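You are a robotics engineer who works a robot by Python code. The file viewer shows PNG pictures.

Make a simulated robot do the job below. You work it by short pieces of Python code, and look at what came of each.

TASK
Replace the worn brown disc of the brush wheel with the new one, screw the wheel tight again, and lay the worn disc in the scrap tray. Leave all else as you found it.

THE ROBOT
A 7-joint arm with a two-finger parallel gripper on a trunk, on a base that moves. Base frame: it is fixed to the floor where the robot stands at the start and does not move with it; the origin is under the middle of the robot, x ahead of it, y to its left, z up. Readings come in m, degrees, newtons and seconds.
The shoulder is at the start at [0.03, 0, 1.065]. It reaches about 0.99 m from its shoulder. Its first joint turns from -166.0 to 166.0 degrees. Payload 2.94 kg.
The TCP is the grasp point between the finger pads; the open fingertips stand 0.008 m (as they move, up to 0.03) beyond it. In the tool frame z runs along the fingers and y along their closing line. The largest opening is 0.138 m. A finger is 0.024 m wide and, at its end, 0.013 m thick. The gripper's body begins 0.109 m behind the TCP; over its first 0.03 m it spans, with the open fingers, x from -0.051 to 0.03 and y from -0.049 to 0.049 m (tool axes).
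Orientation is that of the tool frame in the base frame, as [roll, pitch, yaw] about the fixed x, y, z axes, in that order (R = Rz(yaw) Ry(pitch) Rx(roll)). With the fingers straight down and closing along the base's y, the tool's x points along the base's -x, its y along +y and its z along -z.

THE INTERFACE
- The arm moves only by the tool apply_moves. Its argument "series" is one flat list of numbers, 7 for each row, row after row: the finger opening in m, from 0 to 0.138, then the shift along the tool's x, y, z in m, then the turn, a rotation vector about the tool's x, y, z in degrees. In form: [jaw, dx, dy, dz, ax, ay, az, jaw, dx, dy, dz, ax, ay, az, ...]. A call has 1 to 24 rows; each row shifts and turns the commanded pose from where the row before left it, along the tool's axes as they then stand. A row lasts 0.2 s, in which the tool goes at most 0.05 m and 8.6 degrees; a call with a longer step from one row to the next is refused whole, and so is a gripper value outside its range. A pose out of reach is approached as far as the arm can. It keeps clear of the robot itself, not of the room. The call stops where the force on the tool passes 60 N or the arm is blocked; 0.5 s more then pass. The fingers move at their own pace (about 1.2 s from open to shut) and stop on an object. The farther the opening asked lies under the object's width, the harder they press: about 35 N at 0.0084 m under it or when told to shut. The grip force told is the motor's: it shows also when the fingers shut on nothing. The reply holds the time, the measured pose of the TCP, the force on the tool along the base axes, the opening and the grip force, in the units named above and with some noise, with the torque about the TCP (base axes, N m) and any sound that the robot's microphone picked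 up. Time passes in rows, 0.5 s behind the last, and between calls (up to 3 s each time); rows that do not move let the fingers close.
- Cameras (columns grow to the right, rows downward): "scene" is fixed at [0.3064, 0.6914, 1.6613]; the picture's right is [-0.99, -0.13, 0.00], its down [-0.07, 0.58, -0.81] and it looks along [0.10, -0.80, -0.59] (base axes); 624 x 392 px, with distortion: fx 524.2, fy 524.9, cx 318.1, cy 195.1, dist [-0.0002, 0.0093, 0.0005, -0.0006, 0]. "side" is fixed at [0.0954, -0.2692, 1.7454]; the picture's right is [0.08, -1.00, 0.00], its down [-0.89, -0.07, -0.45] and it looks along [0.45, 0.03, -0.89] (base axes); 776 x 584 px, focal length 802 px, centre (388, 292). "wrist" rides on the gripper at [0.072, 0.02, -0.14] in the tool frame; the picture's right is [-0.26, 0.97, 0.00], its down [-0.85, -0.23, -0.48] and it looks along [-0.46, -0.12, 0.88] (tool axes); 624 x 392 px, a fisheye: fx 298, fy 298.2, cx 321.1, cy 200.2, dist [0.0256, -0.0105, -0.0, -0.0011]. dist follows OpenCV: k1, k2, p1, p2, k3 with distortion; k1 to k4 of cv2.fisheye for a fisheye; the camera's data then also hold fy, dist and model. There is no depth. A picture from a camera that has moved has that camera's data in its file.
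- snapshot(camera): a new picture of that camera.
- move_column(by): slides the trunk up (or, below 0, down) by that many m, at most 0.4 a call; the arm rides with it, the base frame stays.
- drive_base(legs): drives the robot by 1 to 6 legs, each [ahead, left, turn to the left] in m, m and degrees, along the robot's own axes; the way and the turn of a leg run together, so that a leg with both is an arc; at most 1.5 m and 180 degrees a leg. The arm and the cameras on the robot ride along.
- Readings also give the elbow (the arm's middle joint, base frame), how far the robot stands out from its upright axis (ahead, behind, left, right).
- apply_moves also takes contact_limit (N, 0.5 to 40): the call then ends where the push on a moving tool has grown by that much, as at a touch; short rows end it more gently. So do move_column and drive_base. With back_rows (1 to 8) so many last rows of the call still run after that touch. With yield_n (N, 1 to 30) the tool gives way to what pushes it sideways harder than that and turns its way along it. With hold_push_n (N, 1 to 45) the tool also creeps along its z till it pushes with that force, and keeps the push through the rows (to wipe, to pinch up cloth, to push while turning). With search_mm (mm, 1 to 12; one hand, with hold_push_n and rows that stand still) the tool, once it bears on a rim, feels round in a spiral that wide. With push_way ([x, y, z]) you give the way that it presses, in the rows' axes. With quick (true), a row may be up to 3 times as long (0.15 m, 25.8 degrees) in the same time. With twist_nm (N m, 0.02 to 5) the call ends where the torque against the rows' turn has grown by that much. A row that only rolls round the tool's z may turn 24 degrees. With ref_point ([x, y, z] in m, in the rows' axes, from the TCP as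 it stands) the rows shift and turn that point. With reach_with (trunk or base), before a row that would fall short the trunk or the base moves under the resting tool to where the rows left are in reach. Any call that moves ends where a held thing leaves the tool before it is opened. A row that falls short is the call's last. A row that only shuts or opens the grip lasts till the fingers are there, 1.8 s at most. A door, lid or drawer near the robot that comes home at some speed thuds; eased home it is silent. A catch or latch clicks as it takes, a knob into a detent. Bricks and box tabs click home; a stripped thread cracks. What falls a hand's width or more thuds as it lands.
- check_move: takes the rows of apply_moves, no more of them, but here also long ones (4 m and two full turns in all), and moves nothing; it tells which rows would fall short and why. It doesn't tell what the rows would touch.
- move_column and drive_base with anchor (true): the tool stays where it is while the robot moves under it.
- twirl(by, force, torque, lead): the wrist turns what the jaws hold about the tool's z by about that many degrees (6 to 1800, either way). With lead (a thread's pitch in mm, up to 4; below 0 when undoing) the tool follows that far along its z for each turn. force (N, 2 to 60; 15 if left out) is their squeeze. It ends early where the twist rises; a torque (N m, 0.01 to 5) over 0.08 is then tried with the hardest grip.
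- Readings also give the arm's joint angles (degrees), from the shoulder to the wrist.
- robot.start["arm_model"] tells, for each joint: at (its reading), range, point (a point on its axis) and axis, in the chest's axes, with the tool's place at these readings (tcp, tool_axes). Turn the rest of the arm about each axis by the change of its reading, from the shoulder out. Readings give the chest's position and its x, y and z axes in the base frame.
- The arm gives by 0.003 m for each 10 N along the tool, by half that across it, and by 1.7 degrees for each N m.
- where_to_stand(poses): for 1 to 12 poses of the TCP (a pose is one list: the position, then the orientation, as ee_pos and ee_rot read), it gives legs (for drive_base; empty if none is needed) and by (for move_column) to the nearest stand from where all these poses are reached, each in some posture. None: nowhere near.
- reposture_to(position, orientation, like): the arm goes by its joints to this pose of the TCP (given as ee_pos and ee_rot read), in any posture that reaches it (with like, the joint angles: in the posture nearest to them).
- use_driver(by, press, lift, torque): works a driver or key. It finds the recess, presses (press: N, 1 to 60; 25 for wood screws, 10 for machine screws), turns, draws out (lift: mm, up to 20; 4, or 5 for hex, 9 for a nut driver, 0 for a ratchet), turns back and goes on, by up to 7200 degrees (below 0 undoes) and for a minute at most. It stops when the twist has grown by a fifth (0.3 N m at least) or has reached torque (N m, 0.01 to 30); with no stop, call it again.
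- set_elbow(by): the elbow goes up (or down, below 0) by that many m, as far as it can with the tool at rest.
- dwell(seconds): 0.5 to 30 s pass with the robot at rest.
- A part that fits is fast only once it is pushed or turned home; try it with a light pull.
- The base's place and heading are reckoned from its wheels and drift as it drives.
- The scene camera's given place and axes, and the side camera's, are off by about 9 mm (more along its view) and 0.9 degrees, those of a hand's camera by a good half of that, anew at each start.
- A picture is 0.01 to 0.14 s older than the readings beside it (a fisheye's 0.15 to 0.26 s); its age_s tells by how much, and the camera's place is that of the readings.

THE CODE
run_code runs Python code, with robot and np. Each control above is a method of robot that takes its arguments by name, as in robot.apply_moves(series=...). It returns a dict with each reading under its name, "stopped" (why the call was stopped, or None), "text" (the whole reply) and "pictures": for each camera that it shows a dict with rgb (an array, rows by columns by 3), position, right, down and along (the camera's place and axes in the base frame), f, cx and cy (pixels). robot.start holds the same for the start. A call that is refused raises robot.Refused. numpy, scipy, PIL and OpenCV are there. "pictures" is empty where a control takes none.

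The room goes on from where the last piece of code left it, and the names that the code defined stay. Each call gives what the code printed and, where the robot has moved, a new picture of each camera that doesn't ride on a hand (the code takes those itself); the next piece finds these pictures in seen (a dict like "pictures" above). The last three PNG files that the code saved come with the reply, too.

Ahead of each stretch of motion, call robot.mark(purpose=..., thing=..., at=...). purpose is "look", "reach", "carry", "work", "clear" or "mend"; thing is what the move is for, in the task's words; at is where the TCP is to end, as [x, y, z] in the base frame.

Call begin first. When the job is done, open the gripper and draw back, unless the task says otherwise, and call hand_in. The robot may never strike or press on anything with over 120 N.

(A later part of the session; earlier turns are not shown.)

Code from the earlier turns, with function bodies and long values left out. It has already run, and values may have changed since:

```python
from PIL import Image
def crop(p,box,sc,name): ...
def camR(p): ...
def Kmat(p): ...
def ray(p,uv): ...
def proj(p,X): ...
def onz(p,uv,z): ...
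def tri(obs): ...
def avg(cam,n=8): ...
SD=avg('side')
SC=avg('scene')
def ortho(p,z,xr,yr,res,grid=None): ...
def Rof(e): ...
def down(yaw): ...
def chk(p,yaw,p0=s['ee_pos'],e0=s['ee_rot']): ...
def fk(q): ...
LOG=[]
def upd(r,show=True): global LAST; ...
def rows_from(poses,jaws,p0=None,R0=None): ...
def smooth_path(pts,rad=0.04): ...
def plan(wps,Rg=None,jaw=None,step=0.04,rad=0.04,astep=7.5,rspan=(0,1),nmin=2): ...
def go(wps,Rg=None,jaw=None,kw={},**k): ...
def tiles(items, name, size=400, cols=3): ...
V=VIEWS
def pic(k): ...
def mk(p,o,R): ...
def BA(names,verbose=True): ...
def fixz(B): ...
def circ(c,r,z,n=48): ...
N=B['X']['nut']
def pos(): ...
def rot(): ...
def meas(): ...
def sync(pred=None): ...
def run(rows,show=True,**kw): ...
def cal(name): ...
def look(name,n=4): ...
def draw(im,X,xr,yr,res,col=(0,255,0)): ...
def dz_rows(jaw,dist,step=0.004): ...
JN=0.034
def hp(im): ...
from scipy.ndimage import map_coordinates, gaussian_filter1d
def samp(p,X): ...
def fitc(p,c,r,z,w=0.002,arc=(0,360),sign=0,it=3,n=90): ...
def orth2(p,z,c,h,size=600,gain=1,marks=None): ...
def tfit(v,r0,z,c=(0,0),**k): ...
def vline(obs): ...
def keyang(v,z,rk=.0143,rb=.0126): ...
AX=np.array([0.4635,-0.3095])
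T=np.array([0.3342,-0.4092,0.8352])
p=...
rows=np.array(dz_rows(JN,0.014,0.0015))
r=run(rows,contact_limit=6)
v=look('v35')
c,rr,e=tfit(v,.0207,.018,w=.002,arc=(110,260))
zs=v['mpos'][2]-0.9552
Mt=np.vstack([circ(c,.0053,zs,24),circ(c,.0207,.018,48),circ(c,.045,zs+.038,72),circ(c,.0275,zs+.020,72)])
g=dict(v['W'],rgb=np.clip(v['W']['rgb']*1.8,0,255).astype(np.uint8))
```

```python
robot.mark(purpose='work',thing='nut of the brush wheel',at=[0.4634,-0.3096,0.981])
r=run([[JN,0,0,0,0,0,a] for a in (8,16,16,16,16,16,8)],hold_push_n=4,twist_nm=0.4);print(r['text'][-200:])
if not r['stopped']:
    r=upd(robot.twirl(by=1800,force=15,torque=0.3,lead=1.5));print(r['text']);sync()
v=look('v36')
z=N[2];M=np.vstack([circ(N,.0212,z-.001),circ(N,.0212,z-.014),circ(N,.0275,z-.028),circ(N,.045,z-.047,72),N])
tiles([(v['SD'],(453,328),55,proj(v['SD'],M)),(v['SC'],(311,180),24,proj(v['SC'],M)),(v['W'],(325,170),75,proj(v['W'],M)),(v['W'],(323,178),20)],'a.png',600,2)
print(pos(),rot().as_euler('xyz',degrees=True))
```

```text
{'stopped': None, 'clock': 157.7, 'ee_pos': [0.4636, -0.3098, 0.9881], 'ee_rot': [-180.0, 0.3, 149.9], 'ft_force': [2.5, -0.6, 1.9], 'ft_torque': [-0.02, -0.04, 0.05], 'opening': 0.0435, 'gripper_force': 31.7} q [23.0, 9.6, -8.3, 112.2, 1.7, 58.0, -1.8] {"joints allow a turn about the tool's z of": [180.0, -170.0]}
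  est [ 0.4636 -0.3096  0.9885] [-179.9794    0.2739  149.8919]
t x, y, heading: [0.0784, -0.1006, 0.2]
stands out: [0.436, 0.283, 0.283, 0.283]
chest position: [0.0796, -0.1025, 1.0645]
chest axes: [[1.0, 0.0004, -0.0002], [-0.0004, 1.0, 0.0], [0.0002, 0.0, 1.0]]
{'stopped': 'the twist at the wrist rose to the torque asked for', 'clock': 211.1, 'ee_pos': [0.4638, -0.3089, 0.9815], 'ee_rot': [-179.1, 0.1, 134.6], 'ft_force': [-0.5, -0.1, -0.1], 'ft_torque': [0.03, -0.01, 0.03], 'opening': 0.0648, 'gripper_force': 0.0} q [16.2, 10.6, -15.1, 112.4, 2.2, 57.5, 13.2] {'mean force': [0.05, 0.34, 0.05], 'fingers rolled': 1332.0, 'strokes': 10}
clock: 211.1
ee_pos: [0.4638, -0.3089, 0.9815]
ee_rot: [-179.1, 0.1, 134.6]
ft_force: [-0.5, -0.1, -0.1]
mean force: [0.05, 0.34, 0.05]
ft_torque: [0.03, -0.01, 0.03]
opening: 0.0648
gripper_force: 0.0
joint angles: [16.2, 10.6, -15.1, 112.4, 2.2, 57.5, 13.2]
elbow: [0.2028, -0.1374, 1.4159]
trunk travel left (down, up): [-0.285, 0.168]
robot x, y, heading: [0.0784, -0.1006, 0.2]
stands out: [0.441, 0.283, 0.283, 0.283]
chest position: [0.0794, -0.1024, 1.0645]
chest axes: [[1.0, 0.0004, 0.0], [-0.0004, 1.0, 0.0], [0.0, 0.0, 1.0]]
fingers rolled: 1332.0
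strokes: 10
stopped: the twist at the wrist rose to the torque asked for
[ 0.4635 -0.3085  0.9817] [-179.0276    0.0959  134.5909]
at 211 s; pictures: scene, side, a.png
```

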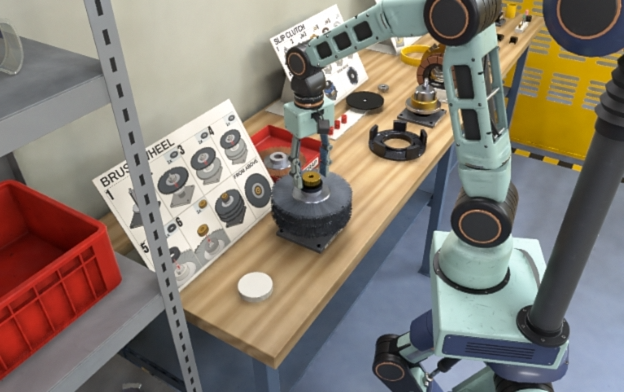

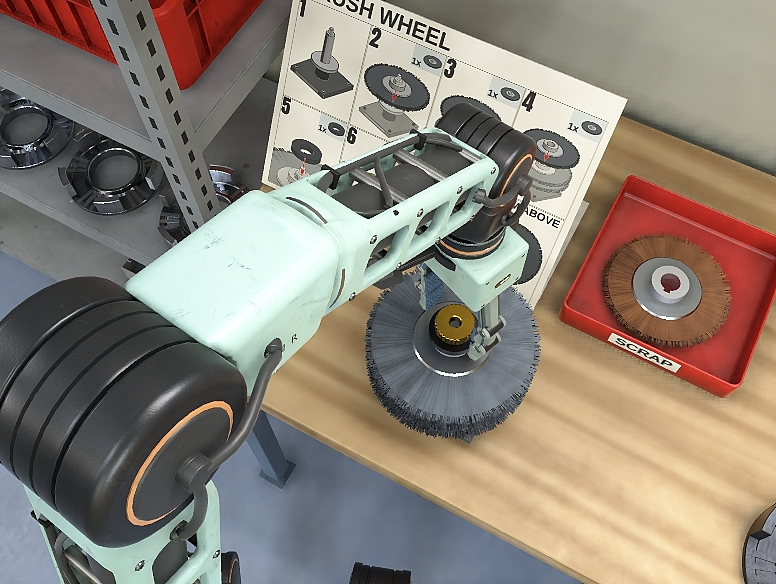

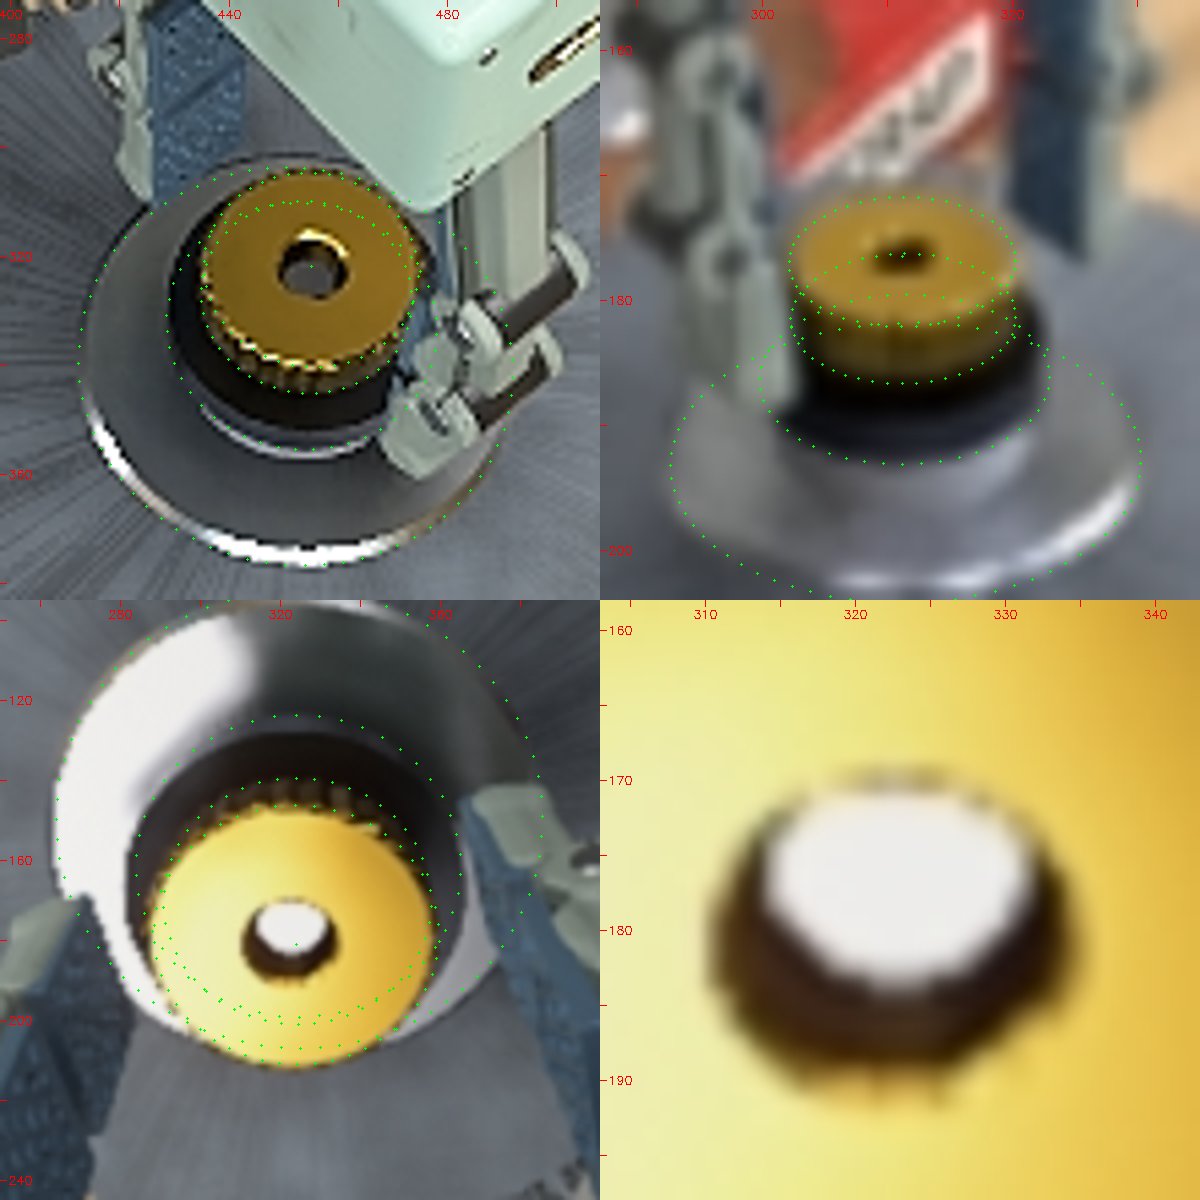

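```python
rv=(rot().inv()*down(134.6)).as_rotvec(degrees=True)*0.8
r=run([[0.055,-0.0005,0,0,*rv],[0.03,0,0,0,0,0,0],[0.03,0,0,0,0,0,0]]+[[0.03,0,0,0.00001,0,0,2.5]]*20,twist_nm=1.0);print(r['text'])
v=look('v37')
tiles([(v['SC'],(311,210),50),(V['v36']['SC'],(311,210),50),(v['W'],(325,170),75),(V['v36']['W'],(325,170),75)],'a.png',600,2)
```

```text
{'stopped': None, 'clock': 216.4, 'ee_pos': [0.4635, -0.3093, 0.9817], 'ee_rot': [-180.0, -0.1, 85.6], 'ft_force': [-3.1, -1.6, 1.5], 'ft_torque': [-0.02, 0.1, 0.51], 'opening': 0.0439, 'gripper_force': 34.1} q [11.8, 10.9, -20.7, 112.4, 4.5, 57.6, 59.9] {"joints allow a turn about the tool's z of": [170.0, -240.0]}
  est [ 0.4641 -0.3091  0.9817] [-179.9104    0.0659   85.0552]
clock: 216.4
ee_pos: [0.4635, -0.3093, 0.9817]
ee_rot: [-180.0, -0.1, 85.6]
ft_force: [-3.1, -1.6, 1.5]
ft_torque: [-0.02, 0.1, 0.51]
opening: 0.0439
gripper_force: 34.1
joint angles: [11.8, 10.9, -20.7, 112.4, 4.5, 57.6, 59.9]
elbow: [0.2056, -0.1315, 1.4125]
joints allow a turn about the tool's z of: [170.0, -240.0]
trunk travel left (down, up): [-0.285, 0.168]
robot x, y, heading: [0.0784, -0.1006, 0.2]
stands out: [0.436, 0.283, 0.283, 0.283]
chest position: [0.079, -0.1026, 1.0645]
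chest axes: [[1.0, 0.0003, 0.0004], [-0.0003, 1.0, 0.0002], [-0.0004, -0.0002, 1.0]]
at 216 s; pictures: scene, side, a.png
```

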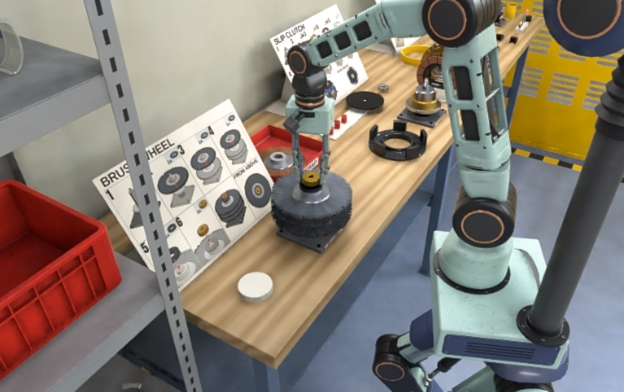

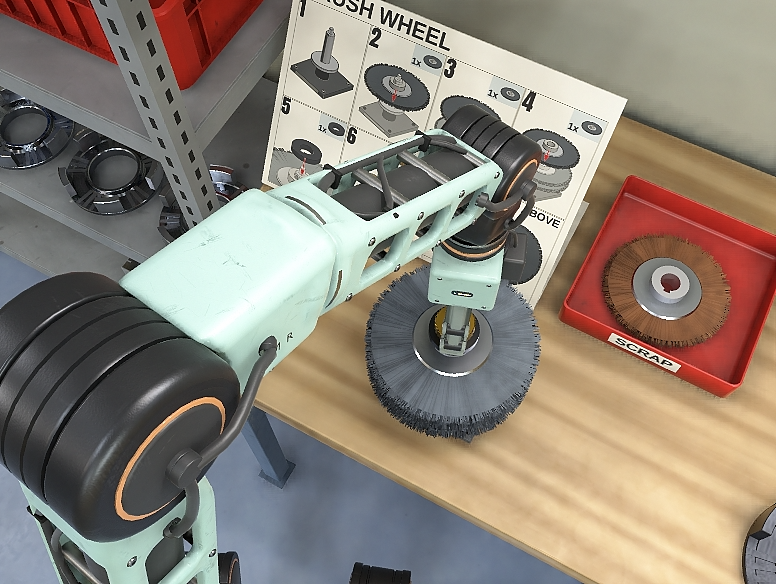

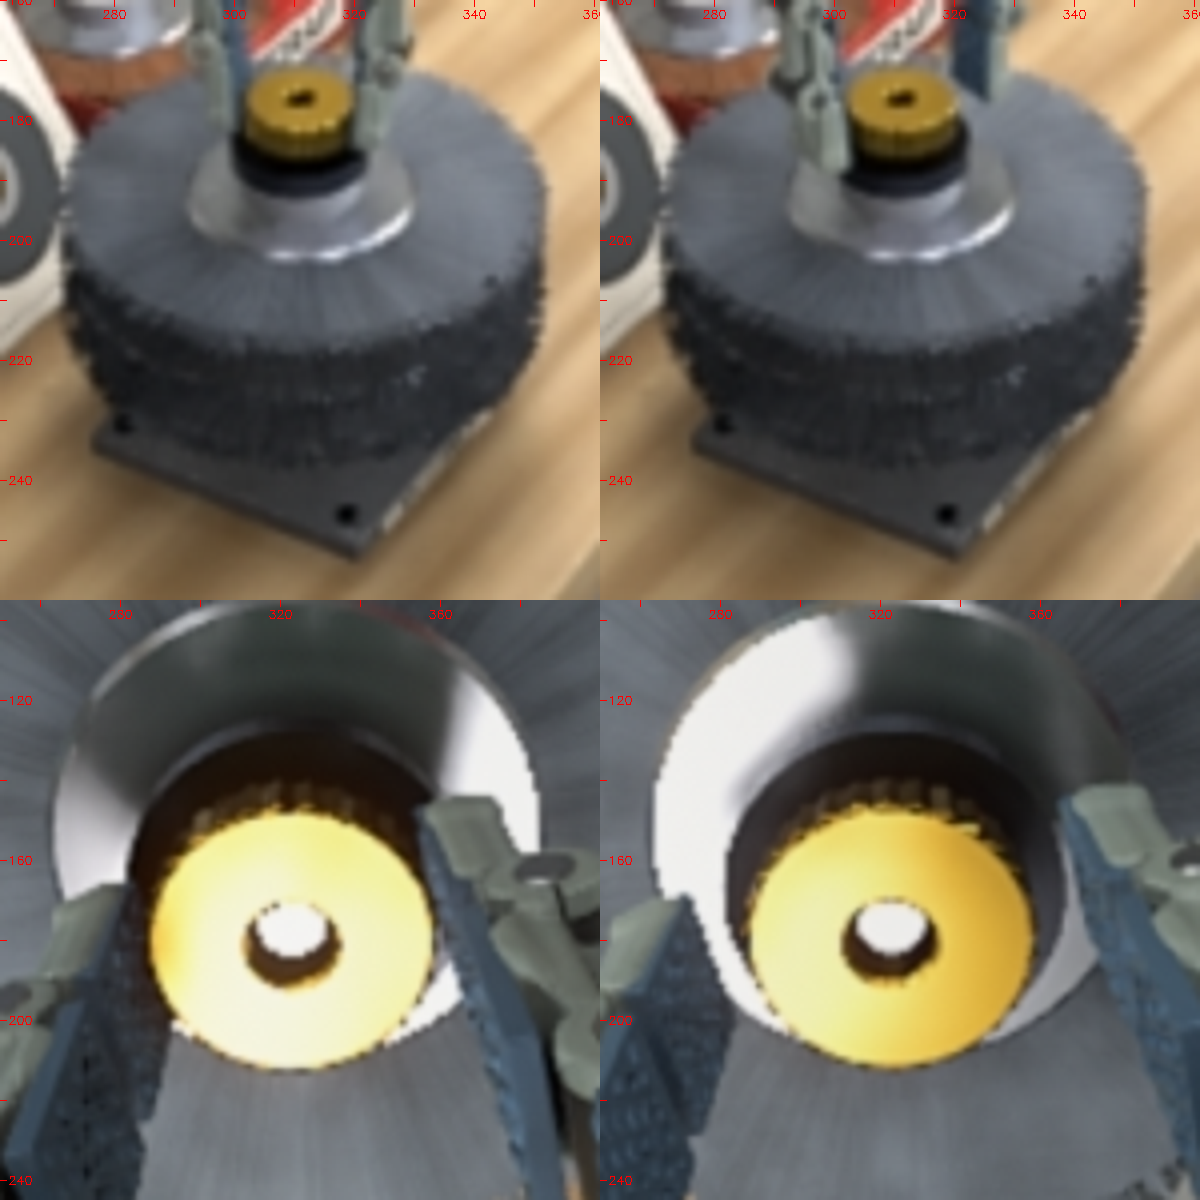

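```python
tiles([(V[k]['SD'],(455,326),26) for k in ('v4','v36','v37')]+[(V[k]['SC'],(311,180),13) for k in ('v4','v36','v37')],'a.png',420,3)
def knurl(p,c,r,z,arc):
    a=np.arange(arc[0],arc[1],.5);X=np.stack([c[0]+r*np.cos(np.radians(a)),c[1]+r*np.sin(np.radians(a)),np.full(len(a),z)],-1)
    g=np.log(samp(p,X).mean(1).clip(1));g-=gaussian_filter1d(g,16);return a,g*np.hanning(len(a))
a,g=knurl(V['v32']['WT'],(-0.0004,-0.0005),.0212,.018,(0,360))
print([(n,round(abs((g*np.exp(-1j*n*np.radians(a))).sum()),1)) for n in range(24,42)])
def polar(p,c,z,rr=(.017,.03)):
    a=np.radians(np.arange(0,360,.3));r=np.linspace(*rr,110)
    return np.clip(samp(p,np.stack([c[0]+r[:,None]*np.cos(a),c[1]+r[:,None]*np.sin(a),np.full((len(r),len(a)),z)],-1)),0,255)
ims=[]
for k in ('v32','v35','v36','v37'):
    c,rr,e=tfit(V[k],.021,.018,w=.002,arc=(110,260));print(k,c,rr)
    ims.append(np.roll(polar(V[k]['WT'],c,.018),300,1))
Image.fromarray((255*(np.vstack(ims)/255)**.6).astype(np.uint8)).save('b.png')
```

```text
[(24, np.float64(4.5)), (25, np.float64(3.7)), (26, np.float64(4.3)), (27, np.float64(3.1)), (28, np.float64(5.1)), (29, np.float64(11.1)), (30, np.float64(20.2)), (31, np.float64(4.1)), (32, np.float64(8.4)), (33, np.float64(9.1)), (34, np.float64(5.0)), (35, np.float64(6.7)), (36, np.float64(2.2)), (37, np.float64(2.2)), (38, np.float64(3.0)), (39, np.float64(1.6)), (40, np.float64(2.1)), (41, np.float64(1.2))]
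v32 [ 0.0001 -0.0006] 0.021014423183691597
v35 [-0.0002  0.    ] 0.02122593798252511
v36 [0.0012 0.0005] 0.022320966574001642
v37 [-0.0001  0.0004] 0.02162218544277654
at 216 s; pictures: a.png, b.png
```

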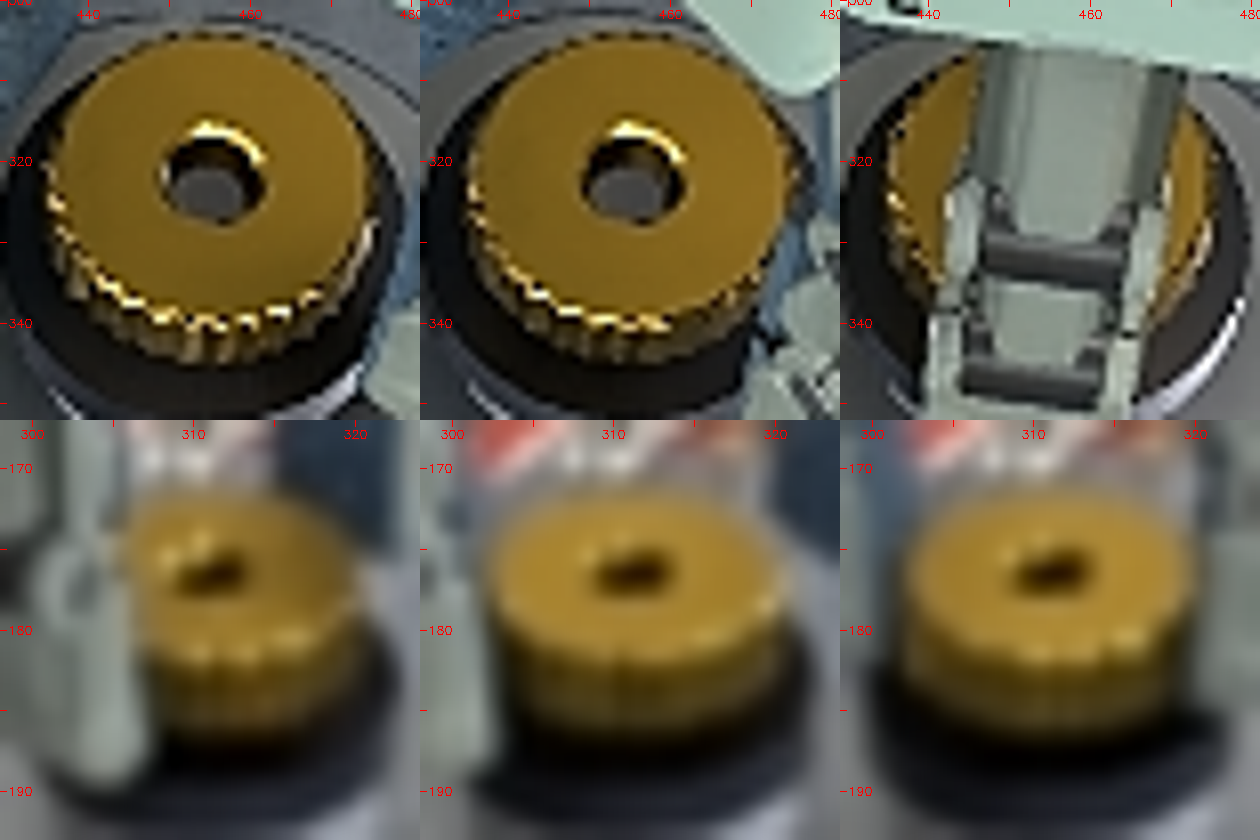

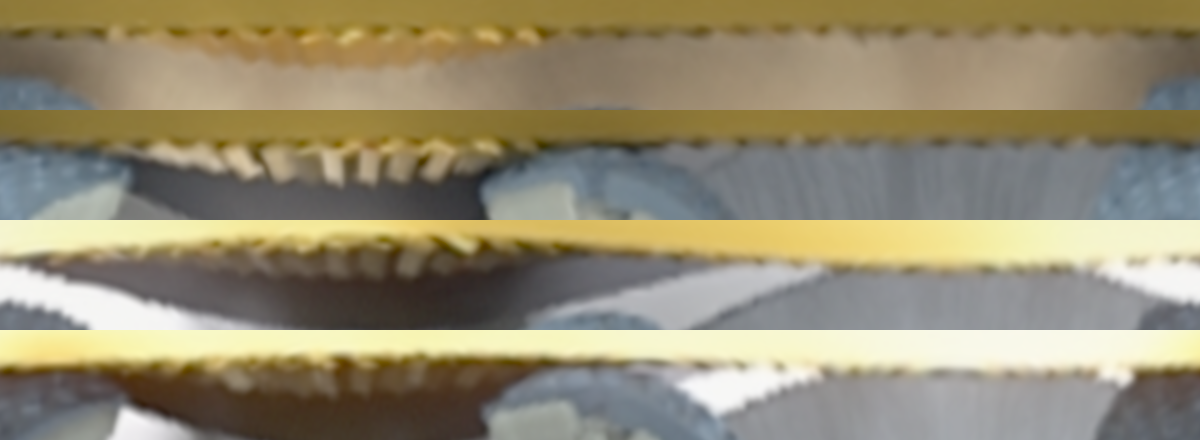

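```python
r=run([[0.0,0,0,0.00001,0,0,3]]*6,twist_nm=0.6);print(r['text'][-120:])
v=look('v38')
tiles([(V[k]['W'],(323,165),36) for k in ('v37','v38')]+[(V[k]['SC'],(311,180),13) for k in ('v37','v38')]+[(V[k]['SD'],(455,326),26) for k in ('v37','v38')],'a.png',450,2)
ims=[]
for k in ('v37','v38'):
    ims.append(np.roll(polar(V[k]['WT'],(-0.0006,0),.018),300,1))
    for arc in ((-60,80),(130,260)):
        a,g=knurl(V[k]['WT'],(-0.0006,0),.0214,.018,arc);f=(g*np.exp(-30j*np.radians(a))).sum();print(k,arc,abs(f),np.degrees(np.angle(f))/30)
Image.fromarray((255*(np.vstack(ims)/255)**.6).astype(np.uint8)).save('b.png')
```

```text
{'stopped': None, 'clock': 217.9, 'ee_pos': [0.4647, -0.3094, 0.9806], 'ee_rot': [-179.8, 0.1, 67.5], 'ft_force': [-2.5, 1.8, 0.3], 'ft_torque': [0.05, 0.09, 0.21], 'opening': 0.0434, 'gripper_force': 34.6} q [9.7, 11.1, -22.8, 112.3, 4.8, 57.7, 78.0] {"joints allow a turn about the tool's z of": [100.0, -260.0]}
  est [ 0.4645 -0.3089  0.9814] [-179.8697    0.113    67.2406]
position: [0.0792, -0.1021, 1.0645]
chest axes: [[1.0, 0.0005, 0.0003], [-0.0005, 1.0, -0.0003], [-0.0003, 0.0003, 1.0]]
v37 (-60, 80) 10.55076368066884 4.001318186857618
v37 (130, 260) 7.888685689480415 -4.180868886105881
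v38 (-60, 80) 21.152153800576556 -4.0793502387642695
v38 (130, 260) 5.650798364058493 1.4795157735627587
at 218 s; pictures: scene, side, a.png, b.png
```

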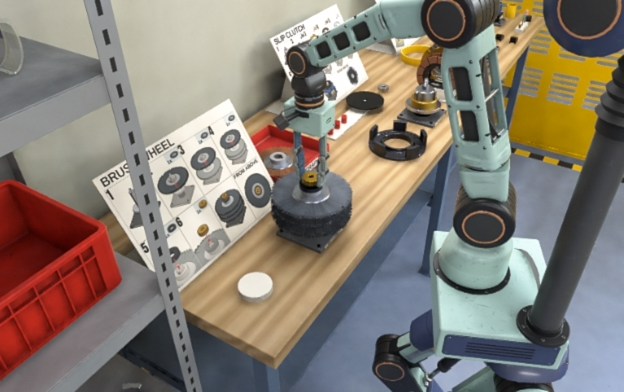

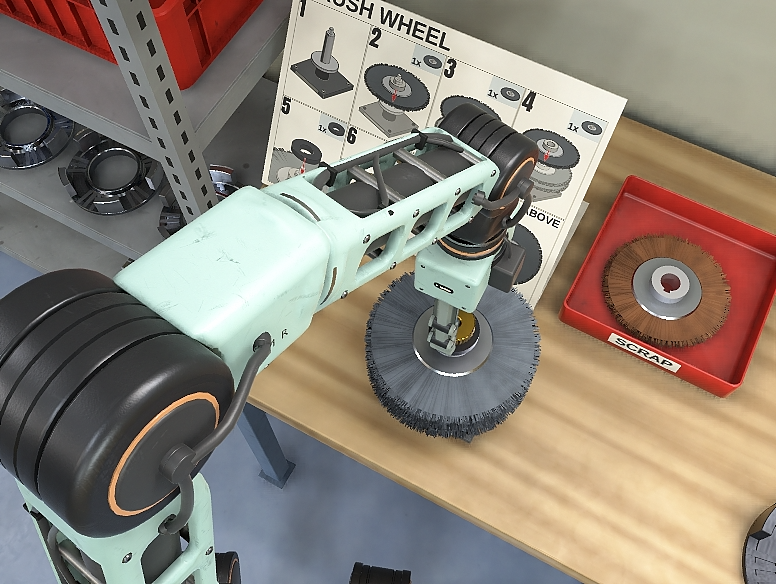

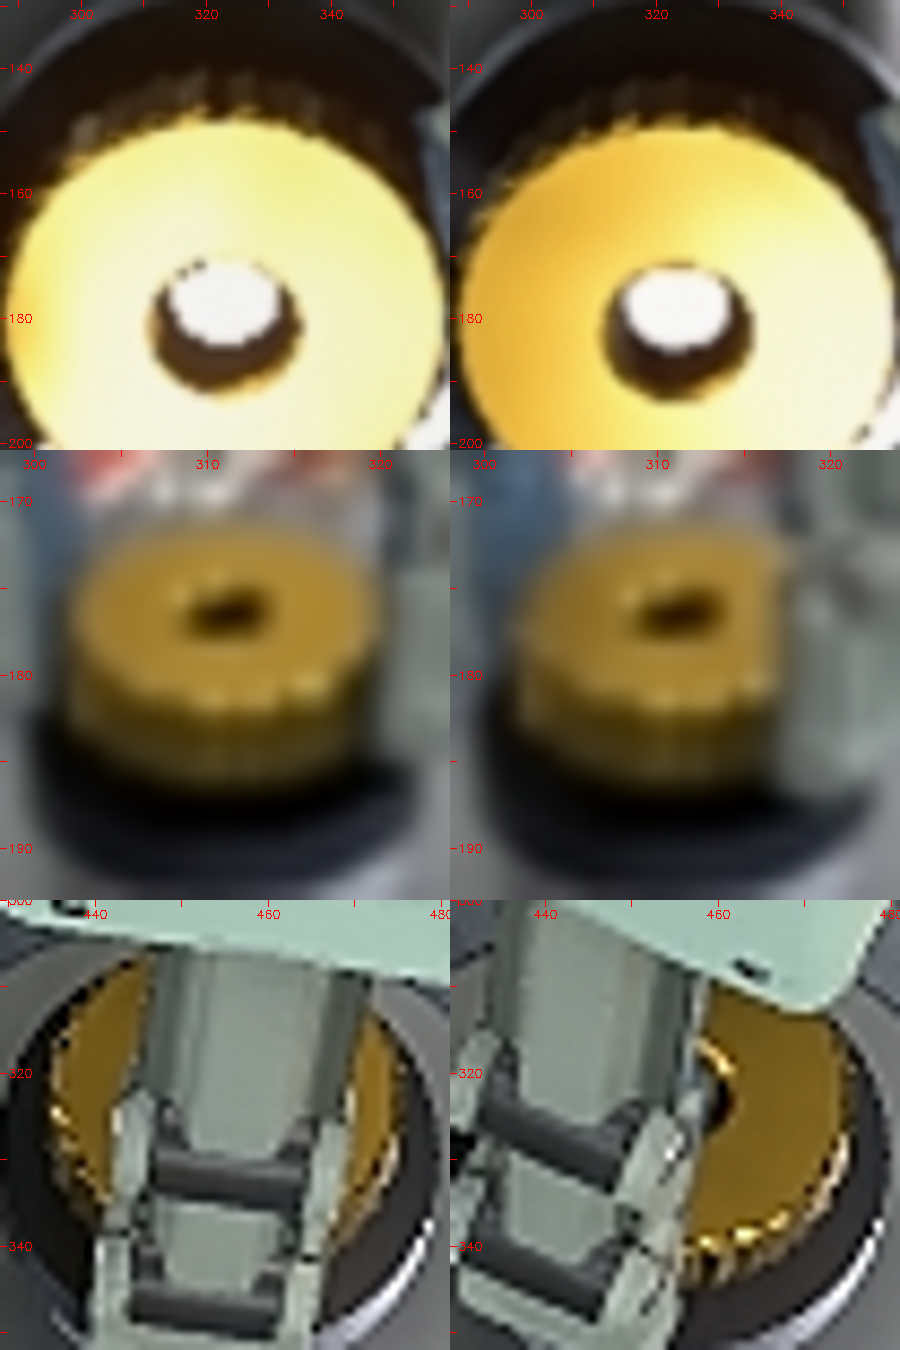

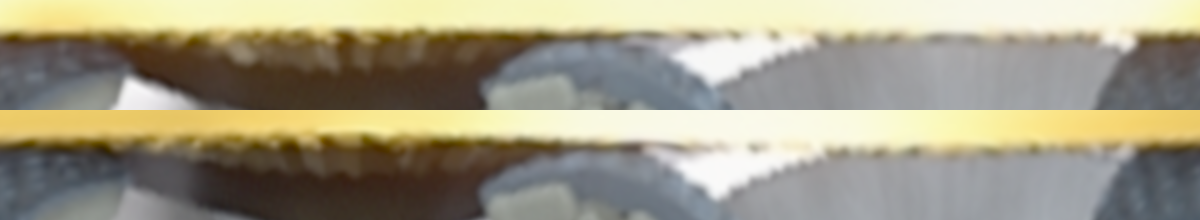

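```python
robot.mark(purpose='clear',thing='nut of the brush wheel',at=[0.40,-0.27,1.11])
run([[0.07,0,0,0,0,0,0]])
p=pos()
r=go([[p[0],p[1],1.08],[0.40,-0.27,1.11]],None,lambda u:0.07 if u<.2 else 0.10,rad=0.05)
v=look('v39')
tiles([(SC,(311,205),55),(v['SC'],(311,205),55),(SD,(455,326),30),(v['SD'],(455,326),30)],'a.png',550,2)
crop(v['W'],(0,0,624,392),2,'b.png')
d=np.abs(v['SC']['rgb'].astype(float)-SC['rgb']).max(2)
Image.fromarray(np.vstack([v['SC']['rgb'],np.repeat(np.clip(d*3,0,255).astype(np.uint8)[...,None],3,2)])).resize((936,1176)).save('c.png')
print([l['text'] for l in LOG if any(w in l['text'] for w in('sound','thud','crack','click'))])
```

```text
{'stopped': None, 'clock': 218.7, 'ee_pos': [0.4643, -0.31, 0.9814], 'ee_rot': [-179.9, 0.3, 66.8], 'ft_force': [-0.4, 0.2, 0.4], 'ft_torque': [0.02, 0.01, 0.02], 'opening': 0.0701, 'gripper_force': 0.1} q [9.7, 11.1, -22.9, 112.2, 4.8, 57.7, 78.4] {'mean force': [-0.4, 0.7, -0.13], "joints allow a turn about the tool's z of": [100.0, -260.0]}
  est [ 0.4647 -0.3094  0.9816] [-179.8336    0.1727   67.0287]
{'stopped': None, 'clock': 220.6, 'ee_pos': [0.3987, -0.2703, 1.109], 'ee_rot': [-180.0, 0.4, 66.8], 'ft_force': [-0.3, -0.4, 0.6], 'ft_torque': [-0.03, 0.03, 0.01], 'opening': 0.1004, 'gripper_force': 0.2} q [6.7, -8.2, -20.7, 110.6, -3.2, 77.1, 86.8] {"joints allow a turn about the tool's z of": [90.0, -320.0]}
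  est [ 0.3999 -0.2699  1.1097] [-179.8721    0.2381   66.9051]
[]
at 221 s; pictures: scene, side, a.png, b.png, c.png
```

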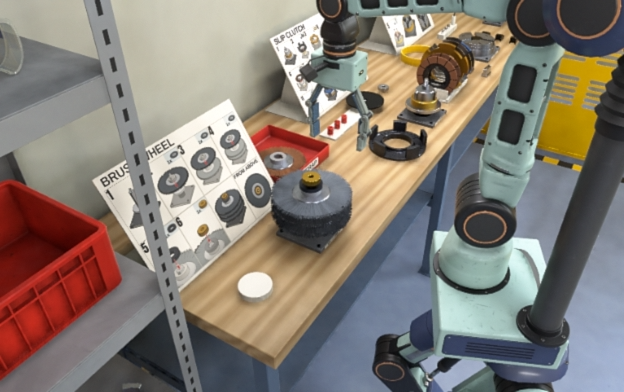

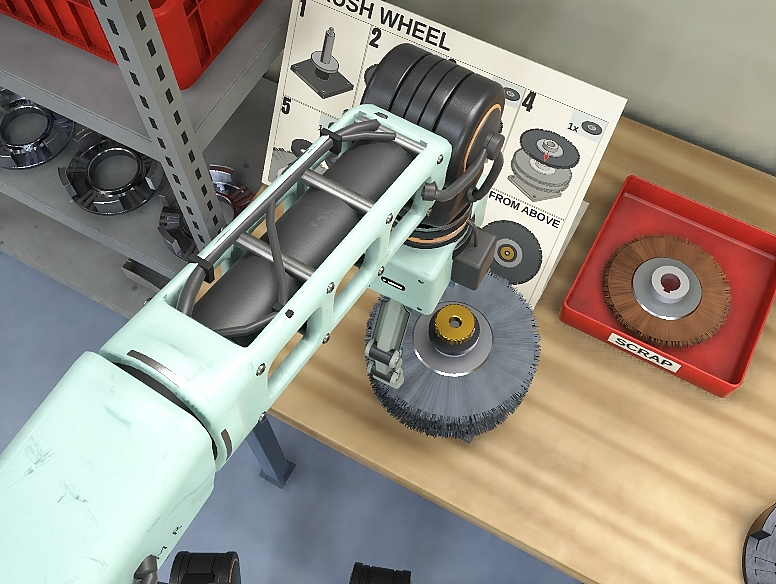

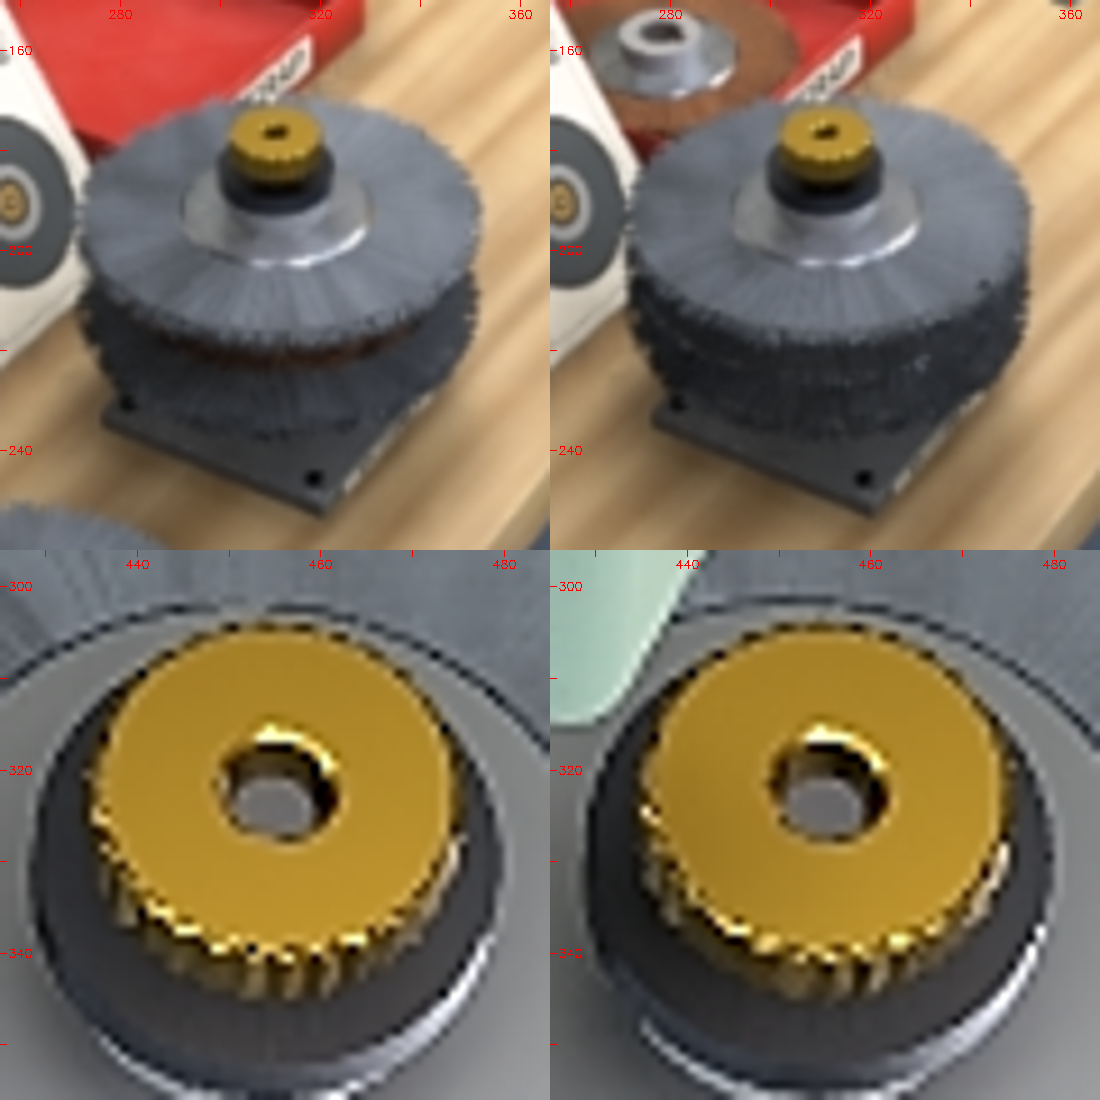

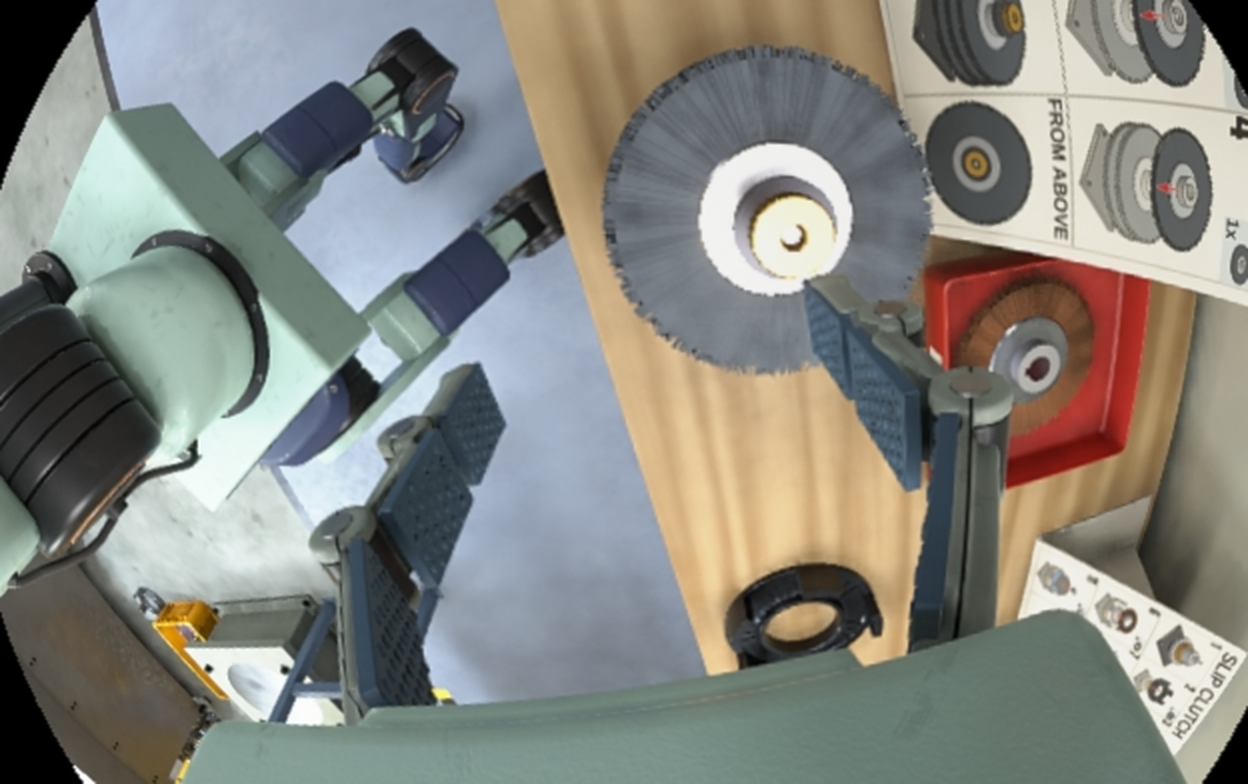

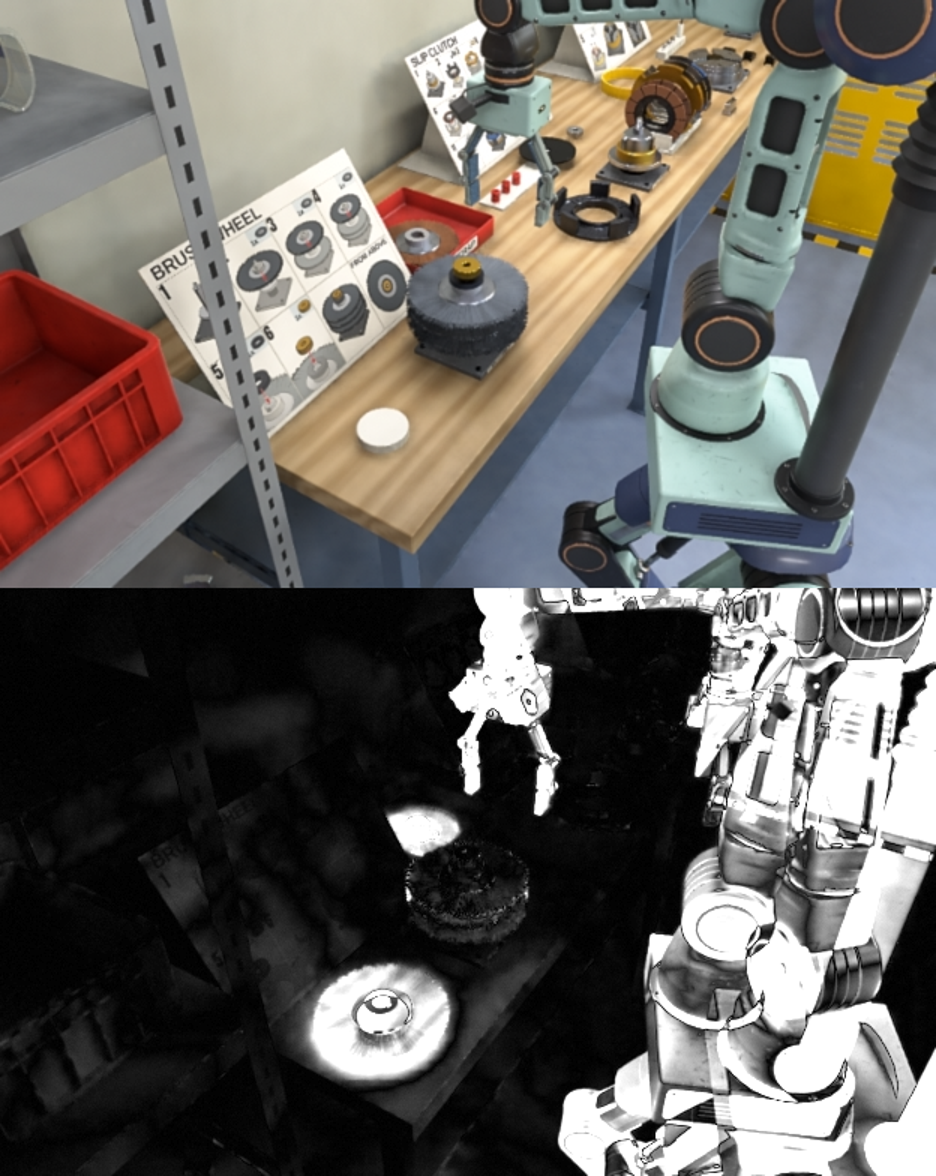

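Request:
hand_in()

```text
Handed in.
```

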